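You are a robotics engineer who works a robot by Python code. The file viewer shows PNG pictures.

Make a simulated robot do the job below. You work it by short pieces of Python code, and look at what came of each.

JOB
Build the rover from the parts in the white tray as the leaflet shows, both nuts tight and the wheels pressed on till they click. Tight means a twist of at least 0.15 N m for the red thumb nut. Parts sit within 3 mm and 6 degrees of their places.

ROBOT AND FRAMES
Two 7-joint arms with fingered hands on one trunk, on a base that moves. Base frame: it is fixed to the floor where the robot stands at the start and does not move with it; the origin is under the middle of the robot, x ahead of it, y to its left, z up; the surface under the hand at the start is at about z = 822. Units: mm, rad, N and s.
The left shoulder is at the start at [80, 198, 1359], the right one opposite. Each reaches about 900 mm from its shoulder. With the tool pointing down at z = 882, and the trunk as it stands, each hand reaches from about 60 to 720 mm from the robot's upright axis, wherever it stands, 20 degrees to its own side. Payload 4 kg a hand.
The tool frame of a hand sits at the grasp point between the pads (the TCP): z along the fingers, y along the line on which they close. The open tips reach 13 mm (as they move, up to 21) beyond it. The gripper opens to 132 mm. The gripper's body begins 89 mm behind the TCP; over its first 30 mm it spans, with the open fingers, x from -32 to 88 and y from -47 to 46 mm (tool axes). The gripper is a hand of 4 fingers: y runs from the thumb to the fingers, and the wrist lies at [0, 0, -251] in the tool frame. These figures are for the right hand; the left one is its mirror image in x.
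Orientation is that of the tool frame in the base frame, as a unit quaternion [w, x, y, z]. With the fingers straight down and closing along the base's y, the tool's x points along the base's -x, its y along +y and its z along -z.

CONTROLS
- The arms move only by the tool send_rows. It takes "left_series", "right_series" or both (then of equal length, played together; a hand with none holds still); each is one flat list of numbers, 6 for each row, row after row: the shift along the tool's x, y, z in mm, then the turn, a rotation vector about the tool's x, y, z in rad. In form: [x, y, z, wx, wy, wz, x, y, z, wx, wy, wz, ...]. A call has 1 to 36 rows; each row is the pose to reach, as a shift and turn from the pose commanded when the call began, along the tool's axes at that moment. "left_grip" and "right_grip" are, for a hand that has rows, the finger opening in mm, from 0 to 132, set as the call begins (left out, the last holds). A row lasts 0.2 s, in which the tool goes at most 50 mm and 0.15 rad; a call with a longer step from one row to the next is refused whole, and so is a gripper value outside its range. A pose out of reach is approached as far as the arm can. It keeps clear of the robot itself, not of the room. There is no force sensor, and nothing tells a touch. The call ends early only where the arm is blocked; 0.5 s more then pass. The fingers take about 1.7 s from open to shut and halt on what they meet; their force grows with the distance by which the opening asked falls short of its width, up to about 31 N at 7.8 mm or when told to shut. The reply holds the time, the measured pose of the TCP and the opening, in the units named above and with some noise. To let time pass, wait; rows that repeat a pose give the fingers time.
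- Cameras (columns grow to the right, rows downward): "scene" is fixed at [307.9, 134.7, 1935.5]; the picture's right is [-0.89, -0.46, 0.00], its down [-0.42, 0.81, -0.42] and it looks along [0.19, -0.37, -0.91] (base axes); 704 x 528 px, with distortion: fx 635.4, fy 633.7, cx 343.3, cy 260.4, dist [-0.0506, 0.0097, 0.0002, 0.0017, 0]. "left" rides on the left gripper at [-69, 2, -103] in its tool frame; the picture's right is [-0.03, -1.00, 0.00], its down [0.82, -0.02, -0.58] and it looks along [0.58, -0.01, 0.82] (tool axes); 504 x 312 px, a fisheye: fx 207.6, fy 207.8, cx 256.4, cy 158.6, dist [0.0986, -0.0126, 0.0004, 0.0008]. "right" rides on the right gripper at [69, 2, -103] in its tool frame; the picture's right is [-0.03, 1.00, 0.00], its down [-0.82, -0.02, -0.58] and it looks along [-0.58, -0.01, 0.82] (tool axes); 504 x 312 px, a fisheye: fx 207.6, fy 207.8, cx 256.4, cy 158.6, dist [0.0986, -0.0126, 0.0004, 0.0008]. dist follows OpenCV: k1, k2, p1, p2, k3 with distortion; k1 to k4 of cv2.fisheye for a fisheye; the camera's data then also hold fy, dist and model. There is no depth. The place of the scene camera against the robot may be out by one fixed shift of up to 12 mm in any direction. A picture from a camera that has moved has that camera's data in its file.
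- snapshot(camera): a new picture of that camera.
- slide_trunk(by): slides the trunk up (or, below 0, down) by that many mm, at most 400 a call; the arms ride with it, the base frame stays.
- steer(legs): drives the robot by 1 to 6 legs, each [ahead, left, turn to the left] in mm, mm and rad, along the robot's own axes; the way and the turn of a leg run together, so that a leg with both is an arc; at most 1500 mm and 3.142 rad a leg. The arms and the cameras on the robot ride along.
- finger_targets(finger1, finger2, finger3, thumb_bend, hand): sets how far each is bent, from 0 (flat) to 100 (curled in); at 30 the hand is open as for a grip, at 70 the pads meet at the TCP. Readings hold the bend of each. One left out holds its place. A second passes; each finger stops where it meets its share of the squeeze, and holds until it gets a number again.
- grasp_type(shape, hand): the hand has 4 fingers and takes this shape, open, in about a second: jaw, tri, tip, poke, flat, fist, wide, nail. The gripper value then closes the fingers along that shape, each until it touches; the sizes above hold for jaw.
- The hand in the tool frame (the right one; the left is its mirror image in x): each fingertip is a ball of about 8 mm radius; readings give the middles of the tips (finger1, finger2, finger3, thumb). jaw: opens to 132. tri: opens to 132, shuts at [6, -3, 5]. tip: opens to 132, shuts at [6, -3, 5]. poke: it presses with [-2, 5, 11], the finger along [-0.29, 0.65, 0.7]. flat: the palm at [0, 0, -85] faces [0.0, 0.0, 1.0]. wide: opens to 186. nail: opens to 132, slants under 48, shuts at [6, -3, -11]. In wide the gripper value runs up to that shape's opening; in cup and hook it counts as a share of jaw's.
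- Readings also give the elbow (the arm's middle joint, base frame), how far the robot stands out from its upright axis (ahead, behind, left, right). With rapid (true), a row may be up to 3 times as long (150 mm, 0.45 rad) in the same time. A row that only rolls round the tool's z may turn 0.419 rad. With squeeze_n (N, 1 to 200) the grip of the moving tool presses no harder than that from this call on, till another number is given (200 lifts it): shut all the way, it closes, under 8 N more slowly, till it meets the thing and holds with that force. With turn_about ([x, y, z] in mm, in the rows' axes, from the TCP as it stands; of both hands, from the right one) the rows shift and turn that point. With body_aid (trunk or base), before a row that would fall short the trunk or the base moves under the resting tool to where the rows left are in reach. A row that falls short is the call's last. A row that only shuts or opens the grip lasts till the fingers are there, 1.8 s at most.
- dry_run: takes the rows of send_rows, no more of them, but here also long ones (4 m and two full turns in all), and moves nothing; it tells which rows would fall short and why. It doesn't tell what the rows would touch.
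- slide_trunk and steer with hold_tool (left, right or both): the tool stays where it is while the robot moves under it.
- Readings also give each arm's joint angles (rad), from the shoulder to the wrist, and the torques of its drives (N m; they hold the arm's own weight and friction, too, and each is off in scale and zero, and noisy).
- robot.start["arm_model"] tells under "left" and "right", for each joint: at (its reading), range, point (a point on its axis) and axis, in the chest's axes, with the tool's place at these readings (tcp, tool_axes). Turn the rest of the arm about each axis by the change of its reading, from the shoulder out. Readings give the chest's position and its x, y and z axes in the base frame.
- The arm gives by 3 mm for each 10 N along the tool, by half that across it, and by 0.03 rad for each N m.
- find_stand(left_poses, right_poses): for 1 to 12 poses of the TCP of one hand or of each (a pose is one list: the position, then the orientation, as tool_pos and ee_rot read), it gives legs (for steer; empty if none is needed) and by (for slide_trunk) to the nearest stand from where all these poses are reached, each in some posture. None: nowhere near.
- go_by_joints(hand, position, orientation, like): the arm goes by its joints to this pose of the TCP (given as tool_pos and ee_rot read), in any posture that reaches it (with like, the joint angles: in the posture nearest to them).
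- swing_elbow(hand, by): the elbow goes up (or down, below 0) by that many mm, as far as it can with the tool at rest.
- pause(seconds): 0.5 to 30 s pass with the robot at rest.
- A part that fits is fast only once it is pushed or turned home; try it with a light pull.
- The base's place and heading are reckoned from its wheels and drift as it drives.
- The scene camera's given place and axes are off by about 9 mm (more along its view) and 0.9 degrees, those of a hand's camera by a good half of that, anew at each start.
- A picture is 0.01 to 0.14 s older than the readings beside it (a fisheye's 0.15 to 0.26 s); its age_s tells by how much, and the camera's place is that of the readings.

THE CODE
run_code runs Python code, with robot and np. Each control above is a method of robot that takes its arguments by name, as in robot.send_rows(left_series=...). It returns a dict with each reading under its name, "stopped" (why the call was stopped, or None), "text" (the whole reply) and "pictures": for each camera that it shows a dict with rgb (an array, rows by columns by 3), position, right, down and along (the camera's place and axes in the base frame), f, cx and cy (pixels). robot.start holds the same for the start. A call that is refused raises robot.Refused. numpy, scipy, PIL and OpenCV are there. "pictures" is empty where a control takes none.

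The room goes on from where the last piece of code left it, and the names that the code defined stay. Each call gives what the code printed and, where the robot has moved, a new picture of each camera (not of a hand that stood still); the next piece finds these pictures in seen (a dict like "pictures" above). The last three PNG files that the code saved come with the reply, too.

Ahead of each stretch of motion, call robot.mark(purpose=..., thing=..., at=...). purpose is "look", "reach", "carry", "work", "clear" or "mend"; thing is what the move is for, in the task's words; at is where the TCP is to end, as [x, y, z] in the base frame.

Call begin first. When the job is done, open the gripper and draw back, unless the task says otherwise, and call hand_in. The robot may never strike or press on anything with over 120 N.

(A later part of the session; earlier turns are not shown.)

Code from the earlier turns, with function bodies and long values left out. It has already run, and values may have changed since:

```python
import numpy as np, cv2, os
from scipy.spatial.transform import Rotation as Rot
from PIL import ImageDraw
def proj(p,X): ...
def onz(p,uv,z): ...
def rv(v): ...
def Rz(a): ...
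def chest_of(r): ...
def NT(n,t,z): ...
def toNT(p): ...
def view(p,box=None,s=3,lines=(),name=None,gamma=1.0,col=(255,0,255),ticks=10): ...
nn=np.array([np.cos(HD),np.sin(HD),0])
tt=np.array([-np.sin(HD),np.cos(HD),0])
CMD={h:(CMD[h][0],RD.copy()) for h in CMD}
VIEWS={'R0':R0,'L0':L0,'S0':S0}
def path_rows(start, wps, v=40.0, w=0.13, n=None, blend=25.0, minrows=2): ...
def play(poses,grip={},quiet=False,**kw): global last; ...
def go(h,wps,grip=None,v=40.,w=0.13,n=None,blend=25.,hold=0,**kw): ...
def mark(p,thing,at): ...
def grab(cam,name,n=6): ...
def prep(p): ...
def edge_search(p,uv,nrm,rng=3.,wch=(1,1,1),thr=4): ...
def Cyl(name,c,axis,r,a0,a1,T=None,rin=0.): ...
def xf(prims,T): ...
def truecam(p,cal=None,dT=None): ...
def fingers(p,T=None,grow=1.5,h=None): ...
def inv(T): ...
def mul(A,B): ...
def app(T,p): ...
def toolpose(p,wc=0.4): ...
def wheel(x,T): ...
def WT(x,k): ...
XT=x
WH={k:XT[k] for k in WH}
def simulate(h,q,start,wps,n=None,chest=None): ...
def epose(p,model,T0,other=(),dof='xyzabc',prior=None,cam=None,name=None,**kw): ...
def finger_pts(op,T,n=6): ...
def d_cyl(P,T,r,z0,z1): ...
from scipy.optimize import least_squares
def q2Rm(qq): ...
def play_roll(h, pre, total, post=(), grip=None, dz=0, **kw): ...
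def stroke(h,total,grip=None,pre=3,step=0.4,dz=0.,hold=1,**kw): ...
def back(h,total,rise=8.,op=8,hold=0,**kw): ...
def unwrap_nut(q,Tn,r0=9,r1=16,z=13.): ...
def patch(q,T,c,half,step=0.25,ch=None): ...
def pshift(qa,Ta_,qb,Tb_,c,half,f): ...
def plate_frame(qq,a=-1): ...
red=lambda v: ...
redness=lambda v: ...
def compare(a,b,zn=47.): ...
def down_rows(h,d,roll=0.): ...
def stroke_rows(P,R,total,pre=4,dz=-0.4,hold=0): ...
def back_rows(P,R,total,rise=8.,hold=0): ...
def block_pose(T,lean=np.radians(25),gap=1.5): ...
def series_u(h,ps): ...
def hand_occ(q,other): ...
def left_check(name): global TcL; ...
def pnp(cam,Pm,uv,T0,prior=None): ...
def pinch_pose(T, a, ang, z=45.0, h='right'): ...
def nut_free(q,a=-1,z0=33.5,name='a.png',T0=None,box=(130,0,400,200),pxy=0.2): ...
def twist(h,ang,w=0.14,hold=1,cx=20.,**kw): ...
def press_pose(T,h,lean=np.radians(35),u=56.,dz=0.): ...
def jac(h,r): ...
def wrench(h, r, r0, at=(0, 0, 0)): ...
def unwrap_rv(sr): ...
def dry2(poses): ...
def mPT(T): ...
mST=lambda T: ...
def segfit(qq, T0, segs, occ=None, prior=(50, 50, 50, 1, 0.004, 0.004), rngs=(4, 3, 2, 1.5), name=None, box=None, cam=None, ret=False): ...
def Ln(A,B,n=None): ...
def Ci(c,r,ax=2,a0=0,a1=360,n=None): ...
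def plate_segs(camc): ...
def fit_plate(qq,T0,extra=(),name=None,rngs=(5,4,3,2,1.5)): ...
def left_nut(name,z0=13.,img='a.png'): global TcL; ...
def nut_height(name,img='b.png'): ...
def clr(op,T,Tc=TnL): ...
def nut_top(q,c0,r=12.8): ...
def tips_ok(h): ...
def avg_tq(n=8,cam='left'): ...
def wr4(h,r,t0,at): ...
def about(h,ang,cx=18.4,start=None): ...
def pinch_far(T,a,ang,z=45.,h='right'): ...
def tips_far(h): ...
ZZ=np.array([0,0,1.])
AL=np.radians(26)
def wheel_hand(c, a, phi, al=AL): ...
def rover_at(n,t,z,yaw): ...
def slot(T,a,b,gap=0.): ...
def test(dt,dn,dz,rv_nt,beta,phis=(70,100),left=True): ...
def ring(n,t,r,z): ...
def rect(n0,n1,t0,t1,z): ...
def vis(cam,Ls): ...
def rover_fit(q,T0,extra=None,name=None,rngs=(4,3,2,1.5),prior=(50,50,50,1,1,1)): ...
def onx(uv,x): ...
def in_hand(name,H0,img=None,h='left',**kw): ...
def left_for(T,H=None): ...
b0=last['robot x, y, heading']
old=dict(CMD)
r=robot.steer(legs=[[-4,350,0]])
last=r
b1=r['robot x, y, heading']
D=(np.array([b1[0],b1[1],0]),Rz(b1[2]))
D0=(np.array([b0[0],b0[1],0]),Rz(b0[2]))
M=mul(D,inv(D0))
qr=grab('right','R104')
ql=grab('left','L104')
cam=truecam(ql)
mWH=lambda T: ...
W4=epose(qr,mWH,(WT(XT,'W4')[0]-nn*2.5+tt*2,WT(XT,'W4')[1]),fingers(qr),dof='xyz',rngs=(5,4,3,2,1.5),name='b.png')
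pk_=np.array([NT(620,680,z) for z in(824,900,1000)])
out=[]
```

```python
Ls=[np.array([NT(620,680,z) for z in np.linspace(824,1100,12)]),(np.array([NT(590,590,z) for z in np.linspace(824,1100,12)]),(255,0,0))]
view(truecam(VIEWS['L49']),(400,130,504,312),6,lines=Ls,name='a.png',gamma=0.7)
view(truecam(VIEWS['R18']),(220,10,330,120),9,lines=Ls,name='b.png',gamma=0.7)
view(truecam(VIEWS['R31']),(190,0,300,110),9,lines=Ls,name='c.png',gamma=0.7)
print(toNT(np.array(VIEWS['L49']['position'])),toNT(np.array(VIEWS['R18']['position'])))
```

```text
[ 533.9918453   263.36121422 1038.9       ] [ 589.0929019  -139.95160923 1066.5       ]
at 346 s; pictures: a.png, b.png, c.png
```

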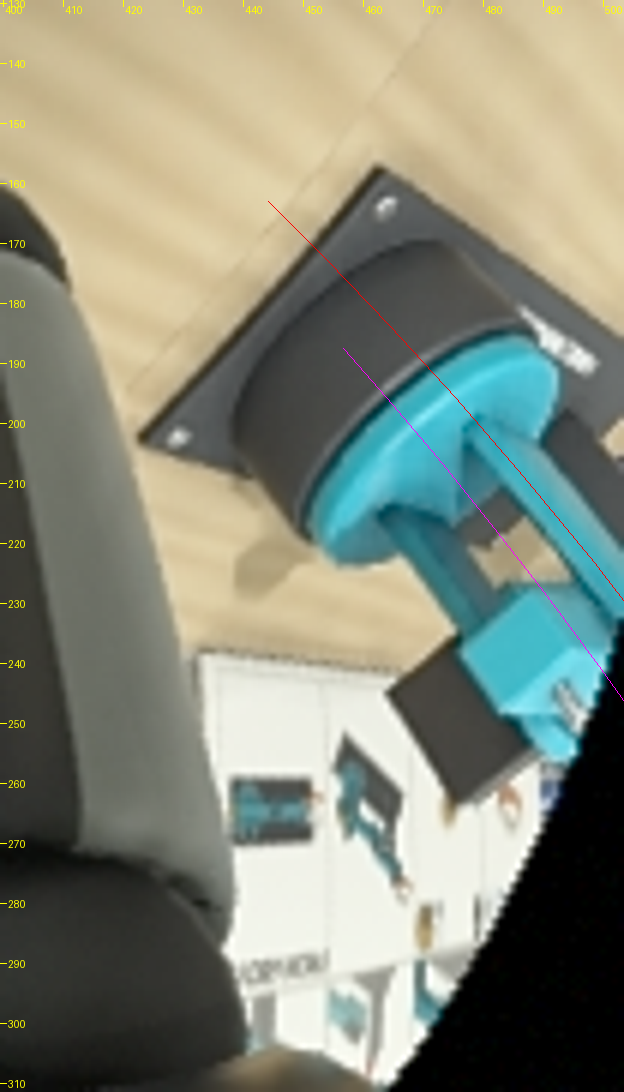

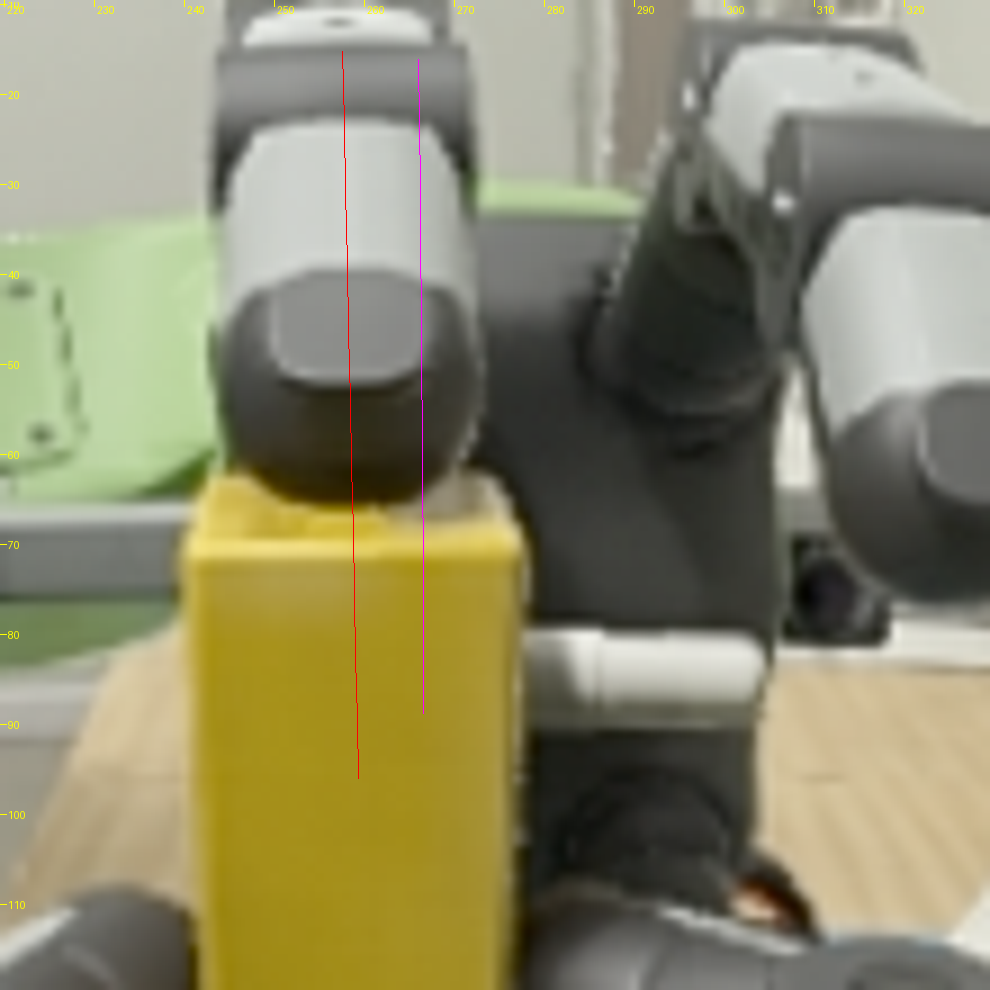

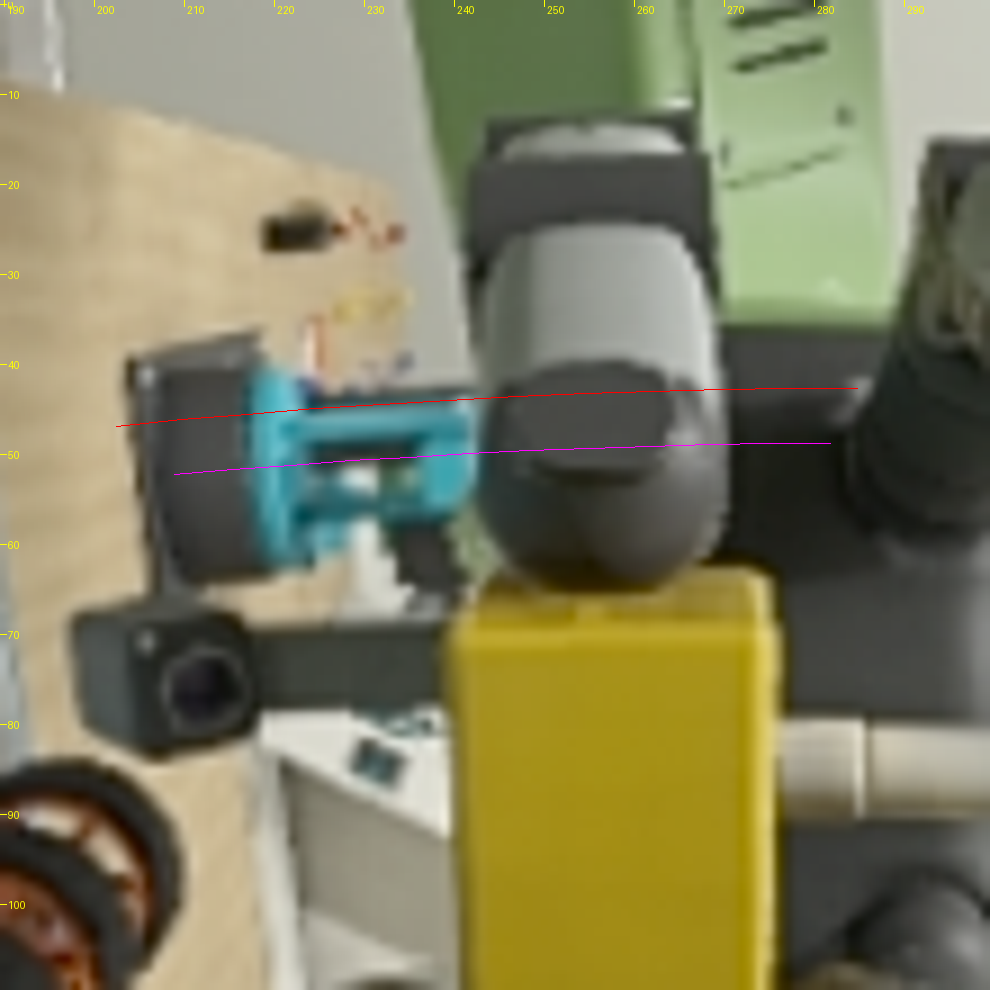

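```python
W4=epose(qr,mWH,(WT(XT,'W4')[0]-nn*2.5+tt*2,WT(XT,'W4')[1]),fingers(qr),dof='yz',rngs=(5,4,3,2,1.5)); print(toNT(W4[0]).round(1))
AX=W4[1][:,2]; print(toNT(AX).round(3))
pk=wheel_hand(W4[0],AX,0.); pre=(pk[0]-AX*36+ZZ*10,pk[1])
ps=path_rows(CMD['right'],[pre],v=25,w=0.09)
qs,e,m_=simulate('right',last['right_joint angles'],CMD['right'],[pre,pk],chest=chest_of(last)); print(qs[-1].round(2),e,m_.round(2))
Tw=(W4[0],W4[1])
print([round(float(min(d_cyl(p,Tw,32,-12.5,12.5)-r for p,r in finger_pts(63,T))),1) for T in ps],[round(float(min(p[2]-r for p,r in finger_pts(63,T))),1) for T in ps+[pk]])
r=dry2({'right':ps+path_rows(pre,[pk])})
if 'every row' in r['text']:
    mark('reach','wheel',pre[0])
    play({'right':ps+[ps[-1]]})
    qr=grab('right','R105'); view(truecam(qr),(170,30,350,200),6.5,name='a.png',gamma=0.7,lines=[np.array([app(W4,p_) for p_ in Ci((0,0,-12.5),r_)]) for r_ in(26.5,)])
```

```text
edge rms [(56, 0.47)] y=-0.7845±0.51  z=-0.6649±0.15
[681.3 153.7 856.3]
[0.01 1.   0.  ]
[ 0.3   0.07  0.85  0.34  1.75 -2.08  0.29] 0.00507615148668988 [1.5  0.73 0.02 0.23 1.09 0.62 2.33]
[51.3, 45.5, 38.1, 31.3, 25.2, 20.0, 16.1, 14.1, 13.6] [915.5, 907.0, 895.9, 884.8, 873.8, 863.0, 852.3, 844.4, 841.8, 831.8]
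every row is in reach
right NT [684.8 109.9 869. ] err [ 3.9 -3.3  0.5] rot [-0.005 -0.004 -0.002] open 63.0 q [ 0.38  0.12  0.93  0.18  1.76 -2.15  0.26]
t 348.6 stopped None chest z 1336.3
at 349 s; pictures: scene, right, a.png
```

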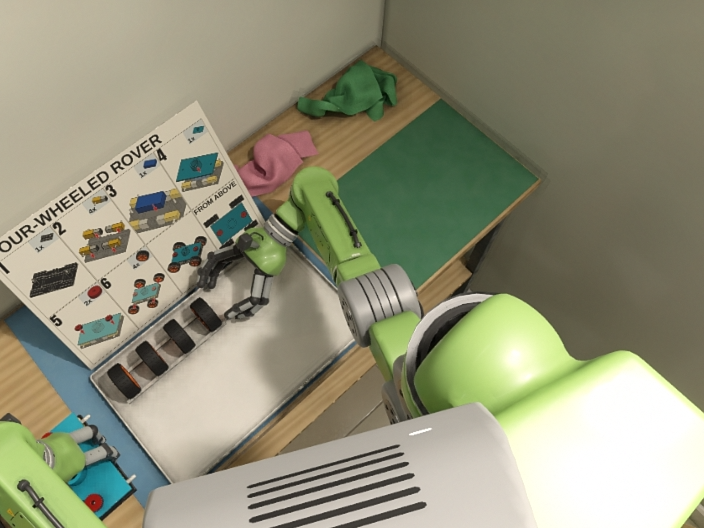

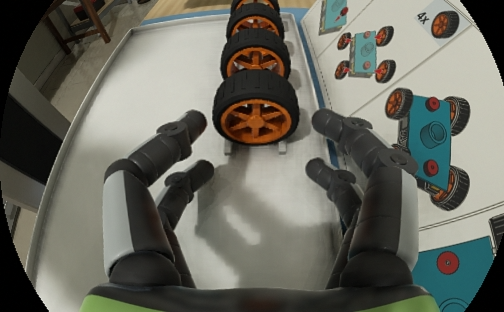

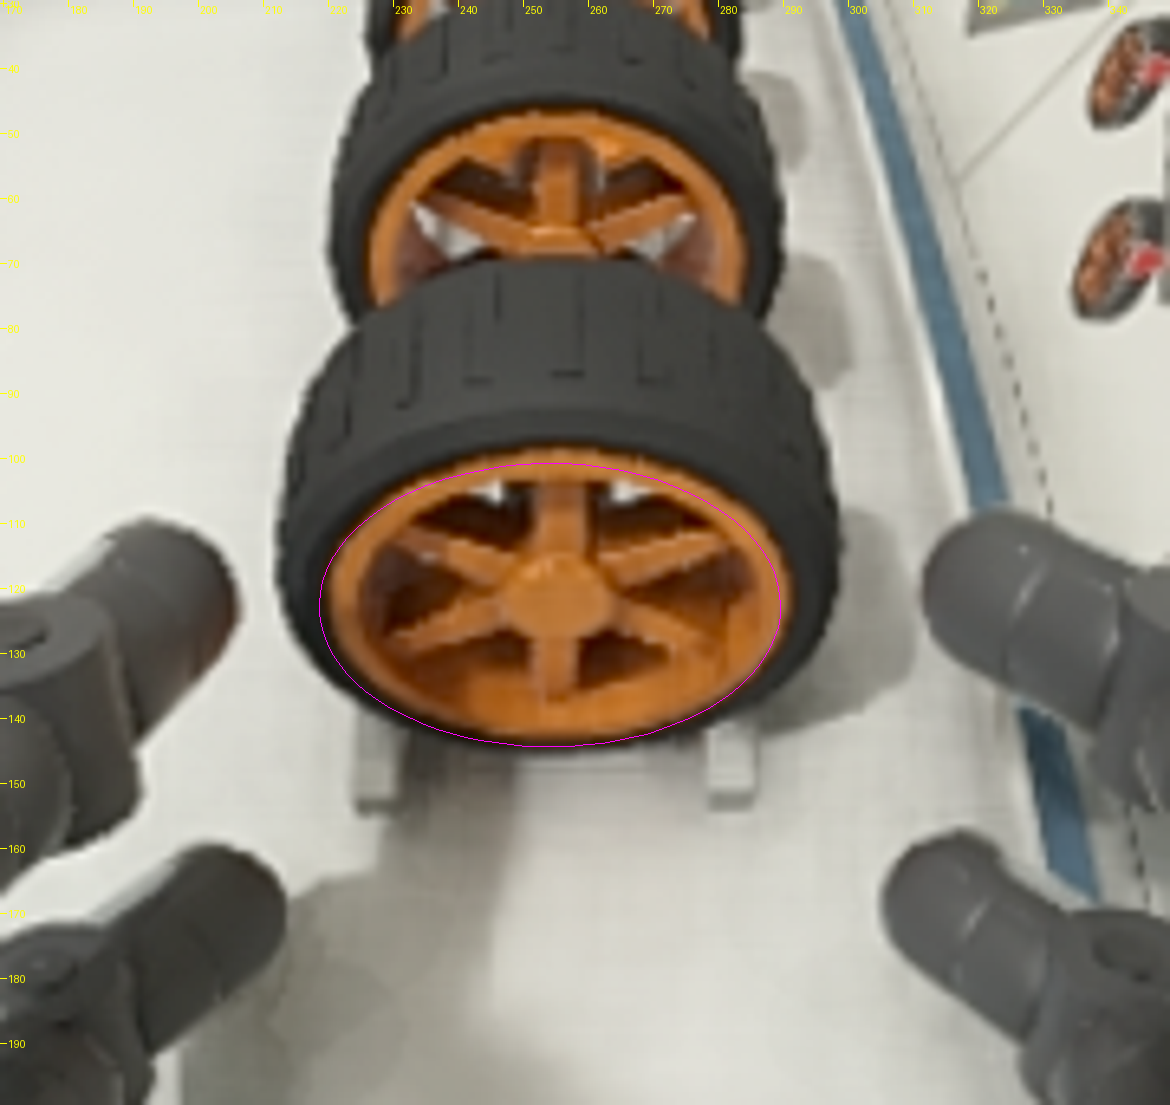

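```python
view(truecam(qr),(205,60,305,160),12,name='a.png',gamma=0.55)
view(truecam(VIEWS['L42']),(260,150,380,280),9,name='b.png',gamma=0.55)
```

```text
at 349 s; pictures: a.png, b.png
```

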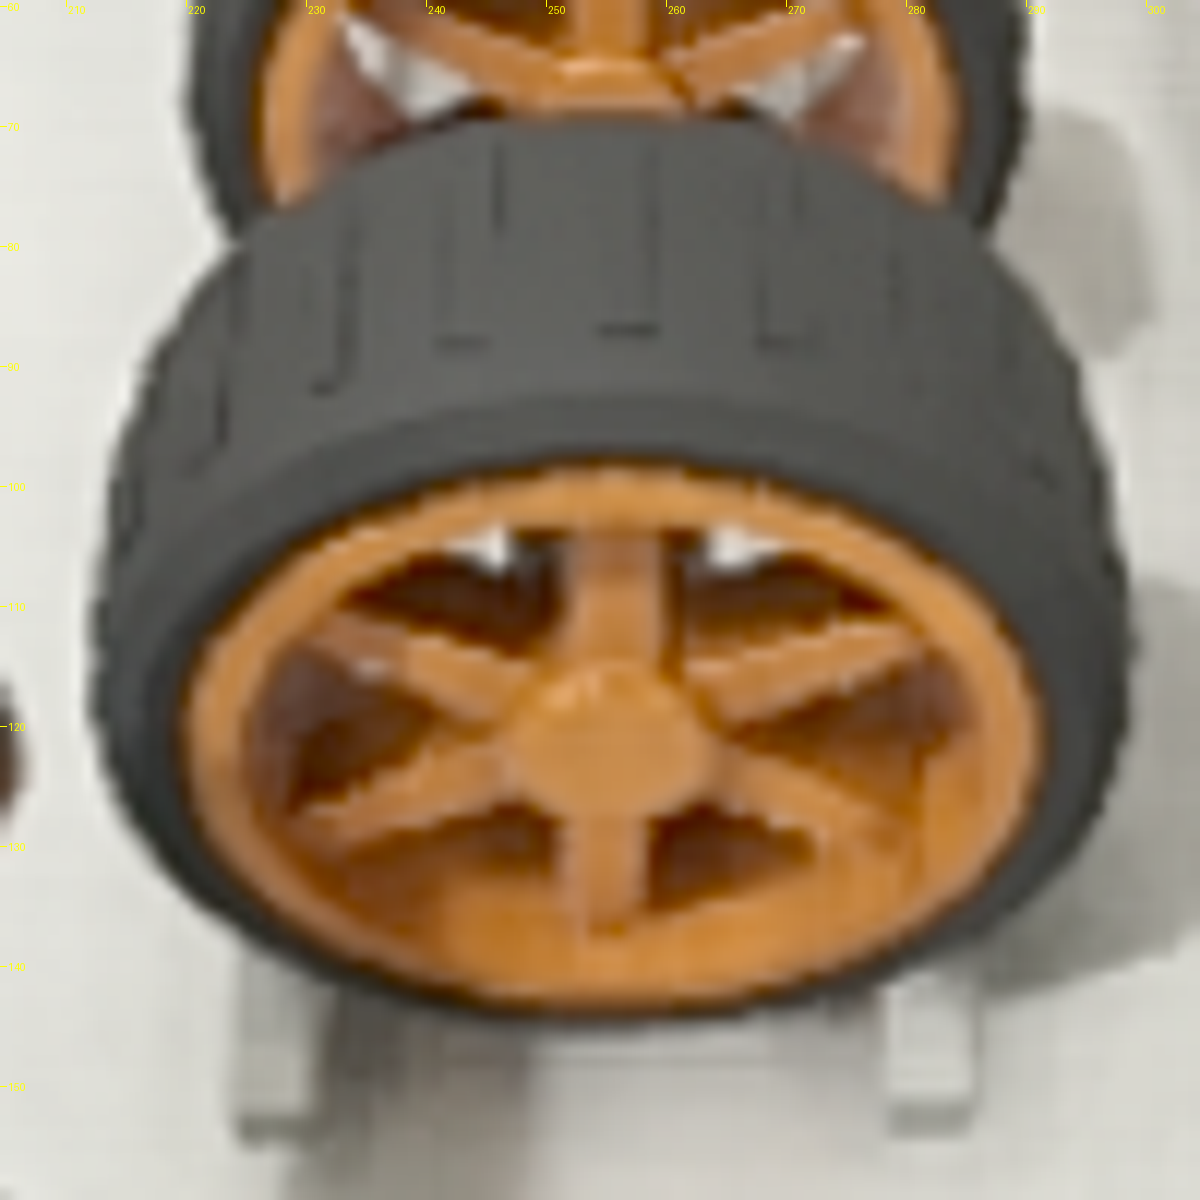

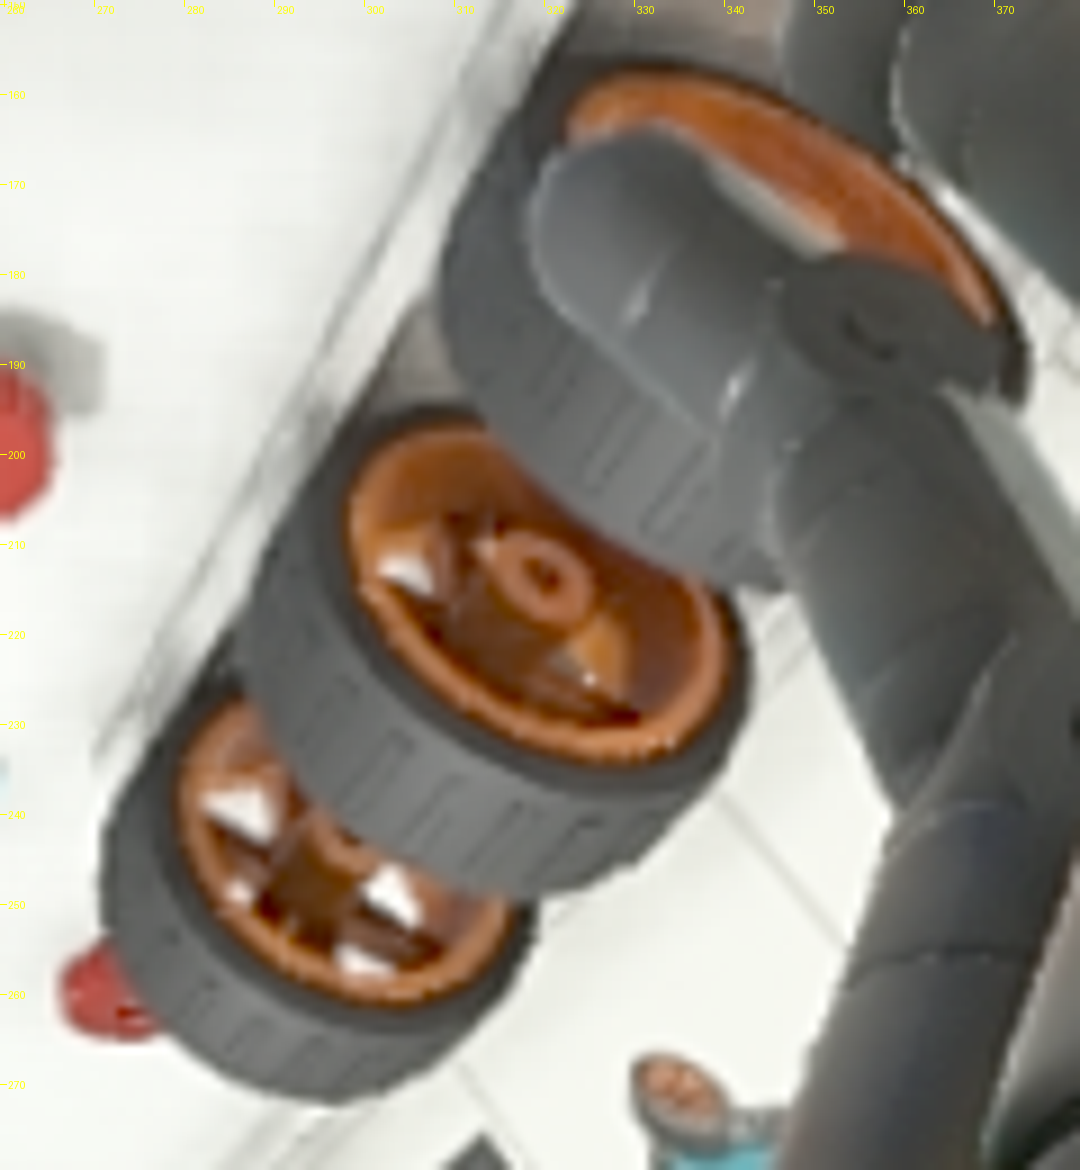

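```python
from scipy.spatial import ConvexHull
def occluded(o,Pw,prims,eps=0.7):
    D=Pw-o; dist=np.linalg.norm(D,axis=1); D=D/dist[:,None]; out=np.zeros(len(Pw),bool)
    for k,n,c,R,s in prims:
        d=D@R; oo=R.T@(o-c)
        with np.errstate(all='ignore'):
            if k=='box':
                m=-oo/d; e=np.abs(1/d)*s; t=(m-e).max(1); hit=t<(m+e).min(1)
            elif k=='sph':
                b=d@oo; ds=b*b-(oo@oo-s[0]**2); hit=ds>0; t=-b-np.sqrt(ds)
            else:
                A=d[:,0]**2+d[:,1]**2; B=d[:,0]*oo[0]+d[:,1]*oo[1]; C=oo[0]**2+oo[1]**2
                ds=np.sqrt(B*B-A*(C-s[0]**2)); t0=(-B-ds)/A; t1=(-B+ds)/A
                m=-oo[2]/d[:,2]; e=np.abs(1/d[:,2])*s[2]; t=np.maximum(t0,m-e); te=np.minimum(t1,m+e); hit=t<te
                if s[1]>0:
                    di=np.sqrt(B*B-A*(C-s[1]**2)); i0=(-B-di)/A; i1=(-B+di)/A; ins=(t>i0)&(t<i1); t=np.where(ins,i1,t); hit&=t<te
            out|=hit&(t>0)&(t<dist-eps)
    return out
WD=dict(wr=32.2,za=7.,r1=31.2,z1=11.,r2=29.3,z2=12.7,wo=26.2,wi=22.7,wv=12.5,cr=6.3,cz=13.,hb=6.,hi=2.8,hz=12.5)
_a=np.linspace(0,2*np.pi,96,endpoint=False); _C=np.c_[np.cos(_a),np.sin(_a),0*_a]; _Tn=np.c_[-np.sin(_a),np.cos(_a),0*_a]
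def wheel_curves(x,side):
    cs=[(x['wr'],x['za']),(x['wr'],-x['za']),(x['r1'],x['z1']),(x['r1'],-x['z1']),(x['r2'],x['z2']),(x['r2'],-x['z2']),(x['wo'],side*x['wv']),(x['wi'],side*x['wv'])]
    P=[_C*r+[0,0,z] for r,z in cs]; Tg=[_Tn]*8
    for r,z in([(x['cr'],-x['cz'])]*2 if side<0 else [(x['hb'],x['hz']),(x['hi'],x['hz'])]): P.append(_C[::4]*r+[0,0,z]); Tg.append(_Tn[::4])
    return np.concatenate(P),np.concatenate(Tg)
def wheel_sel(x,camw,side):
    P,_=wheel_curves(x,side); d=-camw/np.linalg.norm(camw); e1=np.cross(d,[0,0,1.]); e1/=np.linalg.norm(e1); e2=np.cross(d,e1)
    Q=P[:576]-camw; g=np.c_[Q@e1,Q@e2]/(Q@d)[:,None]; m=np.zeros(len(P),bool); m[ConvexHull(g).vertices]=True
    az=camw[:2]/np.linalg.norm(camw[:2]); c=_C[:,:2]@az
    m[576:672]=c>-0.75; m[672:768]=c>-0.1
    if side>0: m[768:]=True
    return m
def dT(T,v): return (T[0]+T[1]@np.array(v[:3]),T[1]@rv(np.array(v[3:6])))
def mvfit(views,x0,free,prior={},rngs=(4,3,2,1.5,1.2),extra=None,verbose=True):
    # views: list of (cam(x), pts(x)->(P,Tg), mask(x,cam,P))
    x=dict(x0); free=list(free)
    for rng in rngs:
        obs=[]
        for cf,pf,mf in views:
            cam=cf(x); P,Tg=pf(x); uv=proj(cam,P); tg=proj(cam,P+Tg*1e-2)-uv; tg/=np.linalg.norm(tg,axis=1)[:,None]; nr=np.c_[-tg[:,1],tg[:,0]]
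            m=mf(x,cam,P)&(uv[:,0]>3)&(uv[:,0]<500)&(uv[:,1]>3)&(uv[:,1]<308); idx=np.where(m)[0]
            e,ok,g=edge_search(cam,uv[idx],nr[idx],rng); obs.append((idx[ok],e[ok],nr[idx][ok],np.clip(g[ok]/15,0.4,1)))
        def f(v,raw=False):
            y=dict(x); y.update(zip(free,v)); rs=[]
            for (cf,pf,mf),(idx,e,nr,w) in zip(views,obs): rs.append(((proj(cf(y),pf(y)[0][idx])-e)*nr).sum(1))
            if raw: return rs
            c=max(0.3,0.2*rng); r=np.concatenate([np.sign(r_)*c*np.sqrt(np.log1p((r_/c)**2))*o[3] for r_,o in zip(rs,obs)])
            return np.r_[r/0.5,[(y[k]-m_)/s for k,(m_,s) in prior.items() if k in free],extra(y) if extra else []]
        s=least_squares(f,[x[k] for k in free],x_scale='jac',max_nfev=10); x.update(zip(free,s.x))
    cov=np.linalg.pinv(s.jac.T@s.jac); sd=np.sqrt(np.diag(cov))
    if verbose: print('rms',[(len(r),round(float(1.48*np.median(np.abs(r))),2)) for r in f(s.x,True)],' '.join('%s=%.3f±%.2g'%(k,x[k],d) for k,d in zip(free,sd)))
    return x,obs
def mvshow(v,x,ob,name,box=None,gamma=0.55):
    cam=v[0](x); uv=proj(cam,v[1](x)[0][ob[0]]); b=box or (max(0,uv[:,0].min()-10),max(0,uv[:,1].min()-10),min(504,uv[:,0].max()+10),min(312,uv[:,1].max()+10)); b=[int(k) for k in b]; s_=min(1400/(b[2]-b[0]),1050/(b[3]-b[1]))
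    I=view(cam,b,s_,gamma=gamma); D=ImageDraw.Draw(I)
    for p_,e_ in zip(uv,ob[1]):
        a_=(p_-b[:2]+0.5)*s_; c_=(e_-b[:2]+0.5)*s_; D.line([tuple(a_),tuple(c_)],fill=(0,255,255)); D.ellipse([a_[0]-1.3,a_[1]-1.3,a_[0]+1.3,a_[1]+1.3],fill=(255,0,255))
    I.save(name)
def wview(q,T0,key,occ):
    cam=truecam(q); prep(cam); side=np.sign(app(inv(T0),np.array(cam['position']))[2])
    TT=lambda x:dT(T0,[x[key+k] for k in'xyzab']+[0])
    def pf(x): T=TT(x); P,Tg=wheel_curves(x,side); return P@T[1].T+T[0],Tg@T[1].T
    def mf(x,cam,P): return wheel_sel(x,app(inv(TT(x)),np.array(cam['position'])),side)&~occluded(np.array(cam['position']),P,occ)
    return (lambda x:cam,pf,mf),TT
def wsolid(T,g=0.): return xf([Cyl('w',(0,0,0),2,32.2+g,-12.5-g,12.5+g)],T)
W4i=(W4[0]+nn*1+tt*1.5,W4[1]); W3i=(W4i[0]+AX*60,W4[1])
specs=[('R105',W4i,'A',[]),('R105',W3i,'B',wsolid(W4i,1.5)),('R104',W4,'C',[]),('R104',(W4[0]+AX*60,W4[1]),'D',[]),('R58',WT(XT,'W4'),'E',[]),('L42',WT(XT,'W3'),'F',wsolid(WT(XT,'W2'),2)),('L71',WT(XT,'W3'),'G',[])]
V=[];TTs=[]; x0=dict(WD)
for k,T0,key,oc in specs:
    v,TT=wview(VIEWS[k],T0,key,fingers(VIEWS[k],grow=1)+oc); V.append(v); TTs.append(TT); x0.update({key+c:0. for c in'xyzab'})
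pf_=[s[2]+c for s in specs for c in'xyzab']; pr={k:(0,3 if k[1] in'xyz' else 0.01) for k in pf_}
x,obs=mvfit(V,x0,pf_,pr,rngs=(4,3,2),verbose=False)
dims=['wr','za','r1','z1','r2','z2','wo','wi','wv','hb','hi','hz']; pr.update({k:(WD[k],0.7) for k in dims}); pr['wr']=(32.2,0.15)
x,obs=mvfit(V,x,dims+pf_,pr,rngs=(2,1.5,1.2,1.2))
for TT in TTs: T=TT(x); print(toNT(T[0]).round(1),toNT(T[1][:,2]).round(3))
mvshow(V[0],x,obs[0],'a.png'); mvshow(V[5],x,obs[5],'b.png'); mvshow(V[6],x,obs[6],'c.png')
```

```text
rms [(223, 0.12), (145, 0.24), (189, 0.13), (215, 0.12), (125, 0.25), (216, 0.12), (217, 0.14)] wr=32.393±0.12 za=7.260±0.45 r1=31.523±0.14 z1=11.403±0.13 r2=30.045±0.3 z2=12.369±0.11 wo=25.763±0.1 wi=22.657±0.096 wv=12.372±0.076 hb=6.869±0.19 hi=2.716±0.17 hz=13.163±0.2 Ax=3.221±0.47 Ay=0.104±0.048 Az=-2.825±0.41 Aa=0.001±0.0029 Ab=-0.002±0.0035 Bx=3.121±0.5 By=-0.036±0.088 Bz=-2.344±0.77 Ba=0.001±0.0056 Bb=-0.002±0.0064 Cx=0.826±0.9 Cy=0.408±0.13 Cz=0.299±0.2 Ca=-0.008±0.0029 Cb=-0.020±0.0036 Dx=1.514±0.87 Dy=0.494±0.12 Dz=0.358±0.43 Da=-0.003±0.0032 Db=-0.009±0.0038 Ex=0.822±0.37 Ey=-1.882±0.27 Ez=-1.864±0.36 Ea=-0.006±0.0047 Eb=-0.007±0.0033 Fx=0.527±0.61 Fy=-0.285±0.49 Fz=-0.019±0.71 Fa=-0.001±0.0058 Fb=0.007±0.0055 Gx=1.518±0.38 Gy=-5.076±0.79 Gz=-0.272±0.086 Ga=0.005±0.0022 Gb=0.001±0.0018
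[682.4 152.4 859.5] [ 0.009  1.    -0.002]
[682.9 212.9 859.4] [ 0.008  1.    -0.002]
[681.7 154.  857.1] [ 0.018  1.    -0.02 ]
[682.4 214.1 857.8] [ 0.013  1.    -0.009]
[682.7 150.5 857.1] [ 0.016  1.    -0.007]
[685.  211.8 856.8] [0.011 1.    0.007]
[680.2 211.6 857.8] [0.005 1.    0.001]
at 349 s; pictures: a.png, b.png, c.png
```

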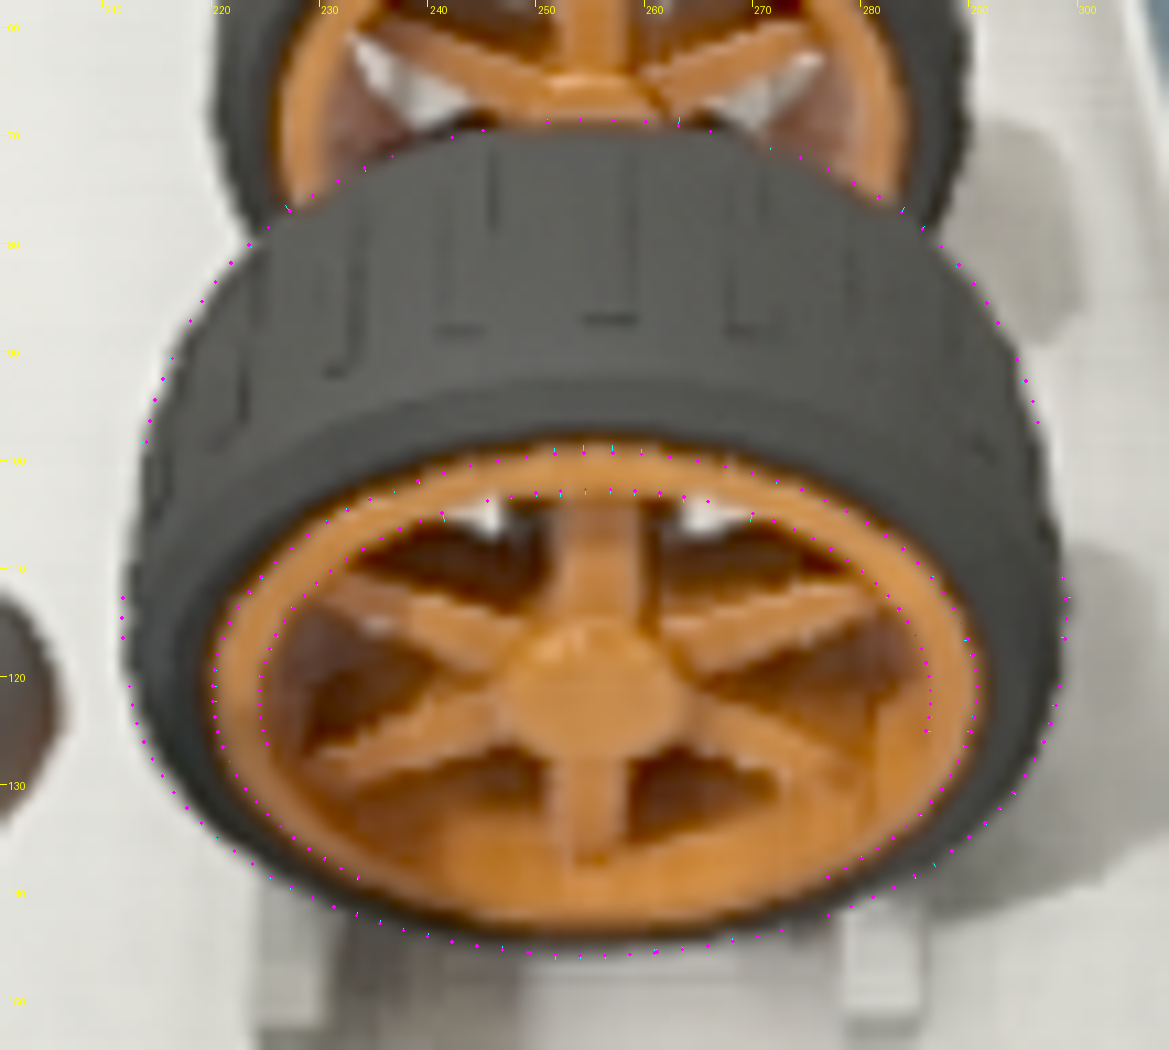

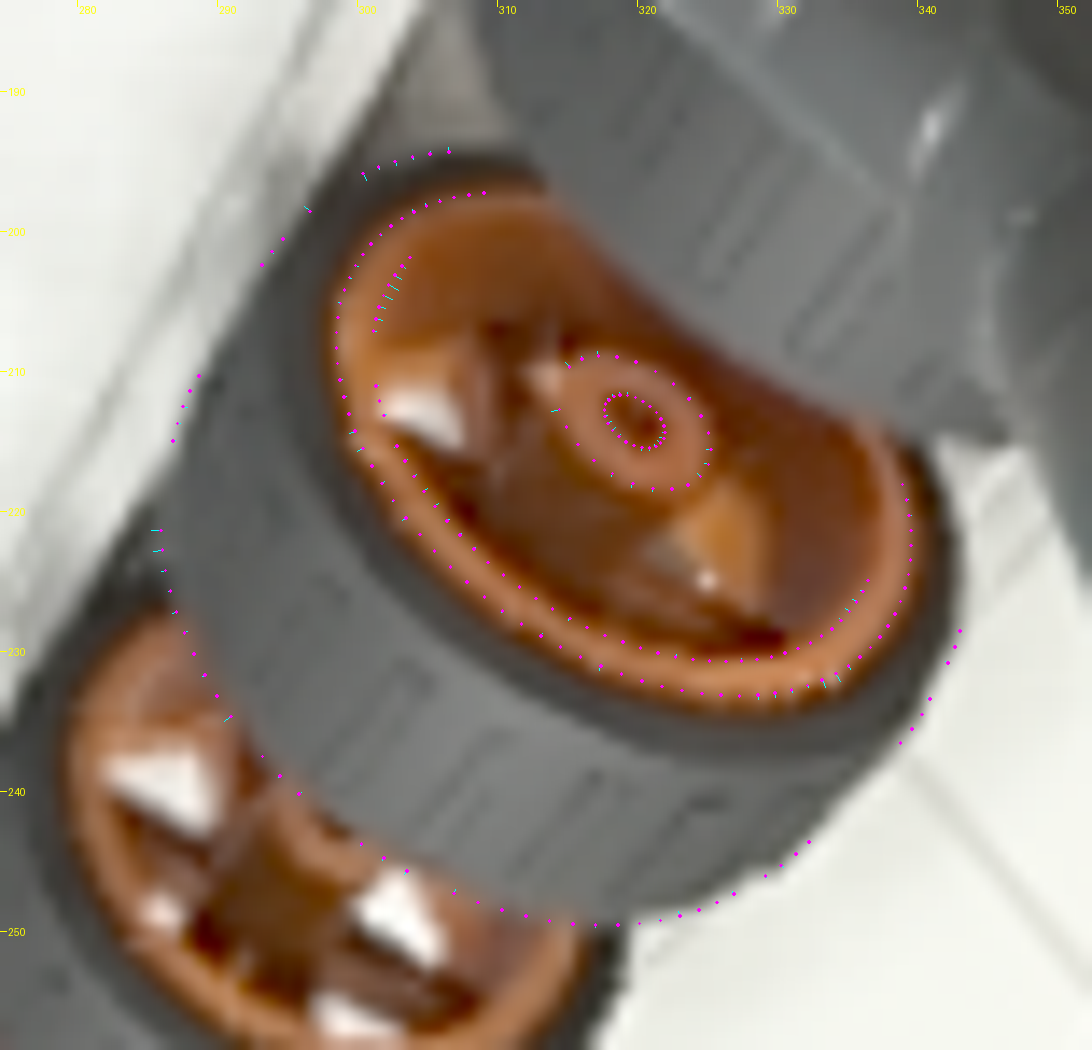

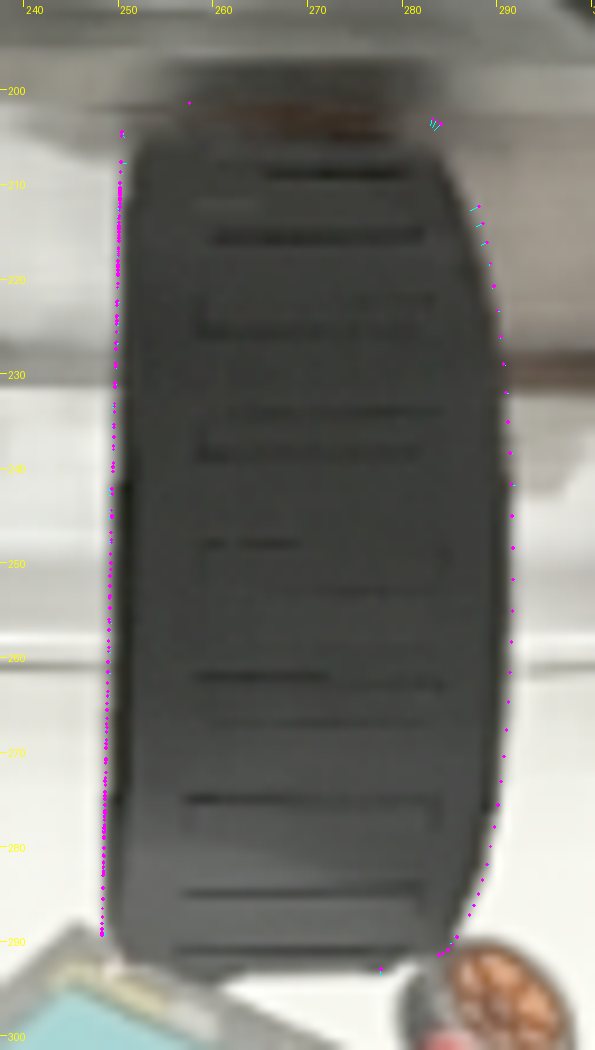

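```python
WD.update({k:x[k] for k in dims}); TA_=TTs[0](x)
def sync_to(h,q):
    # re-anchor the commanded pose on the measured one of this picture; rows are relative, so nothing moves
    CMD[h]=toolpose(q)
sync_to('right',VIEWS['R105']); CMD['left']=(CMD['left'][0]+nn*2.2-tt*2.5,CMD['left'][1]@rv([0,0,0.004]))
Wc=TA_[0]+tt*0.6-ZZ*0.8; AX=TA_[1][:,2]*[1,1,0]; AX/=np.linalg.norm(AX)
pk=wheel_hand(Wc,AX,0.); print(toNT(pk[0]),Rot.from_matrix(CMD['right'][1].T@pk[1]).as_rotvec())
mark('reach','wheel',pk[0])
go('right',[(pk[0]-AX*14+ZZ*1.5,pk[1]),pk],v=14,blend=8,hold=1,quiet=True)
qr=grab('right','R106')
def wheel_in_hand(q,W0,img=None,occ=(),rngs=(4,3,2,1.5,1.2)):
    Tt=toolpose(q); v,TT=wview(q,mul(Tt,W0),'A',fingers(q,grow=0.5)+list(occ)); x0=dict(WD); x0.update({'A'+c:0. for c in'xyzab'})
    x,obs=mvfit([v],x0,['A'+c for c in'xyzab'],{'Aa':(0,0.1),'Ab':(0,0.1)},rngs=rngs); W=mul(inv(Tt),TT(x))
    a=W[1][:,2]; print('wheel in tool',W[0].round(2),'tilt %.4f side %.4f'%(np.arctan2(a[0],a[2]),np.arcsin(a[1])))
    if img: mvshow(v,x,obs[0],img)
    return W
WN=(np.array([0,0,5.]),rv([0,AL,0]))
W=wheel_in_hand(qr,WN,'a.png'); print(last['right_fingertips'])
```

```text
[682.36658228 148.51435604 860.90027763] [0.00390585 0.00157873 0.00421599]
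rms [(218, 0.12)] Ax=0.356±0.15 Ay=0.217±0.045 Az=-1.023±0.085 Aa=-0.003±0.0022 Ab=0.000±0.002
wheel in tool [-0.13  0.22  3.92] tilt 0.4539 side 0.0029
[[17.5, 40.1, 4.9], [-18.6, 40.2, 4.9], [-18.7, -40.1, 5.3], [19.6, -38.8, 5.4]]
at 350 s; pictures: scene, right, a.png
```

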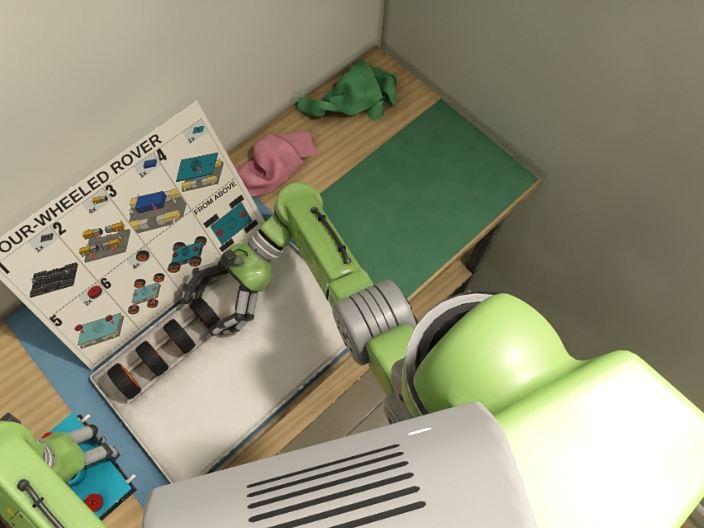

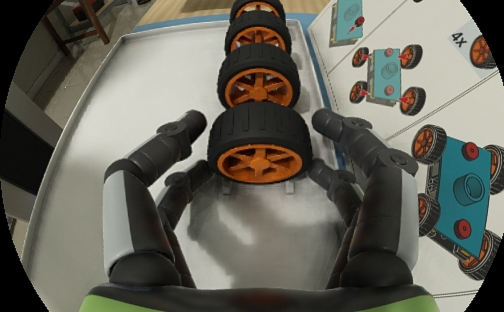

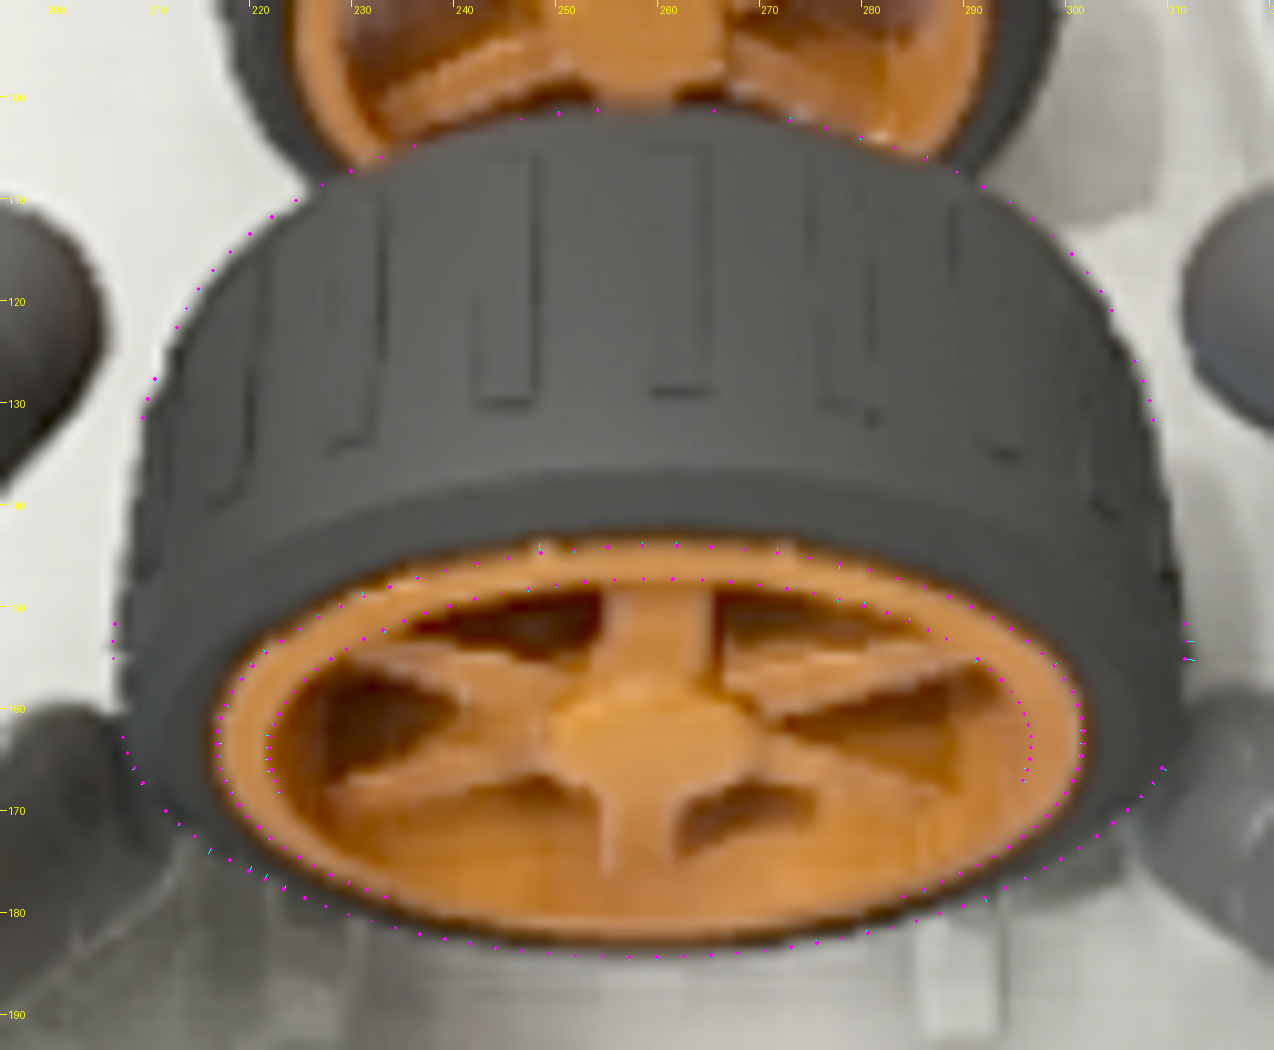

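```python
play({'right':[CMD['right']]*5},{'right':0},quiet=True,squeeze_n=200)
qr=grab('right','R107'); print(last['right_fingertips'],last['right_opening']); W=wheel_in_hand(qr,W,'a.png')
```

```text
[[17.4, 34.1, 4.6], [-18.3, 33.0, 4.8], [-18.1, -32.0, 4.6], [20.1, -31.1, 5.0]] 49.3
rms [(202, 0.24)] Ax=0.953±0.16 Ay=0.634±0.05 Az=-0.842±0.09 Aa=0.007±0.0025 Ab=-0.062±0.0023
wheel in tool [0.36 0.85 2.75] tilt 0.3919 side -0.0043
at 352 s; pictures: scene, right, a.png
```

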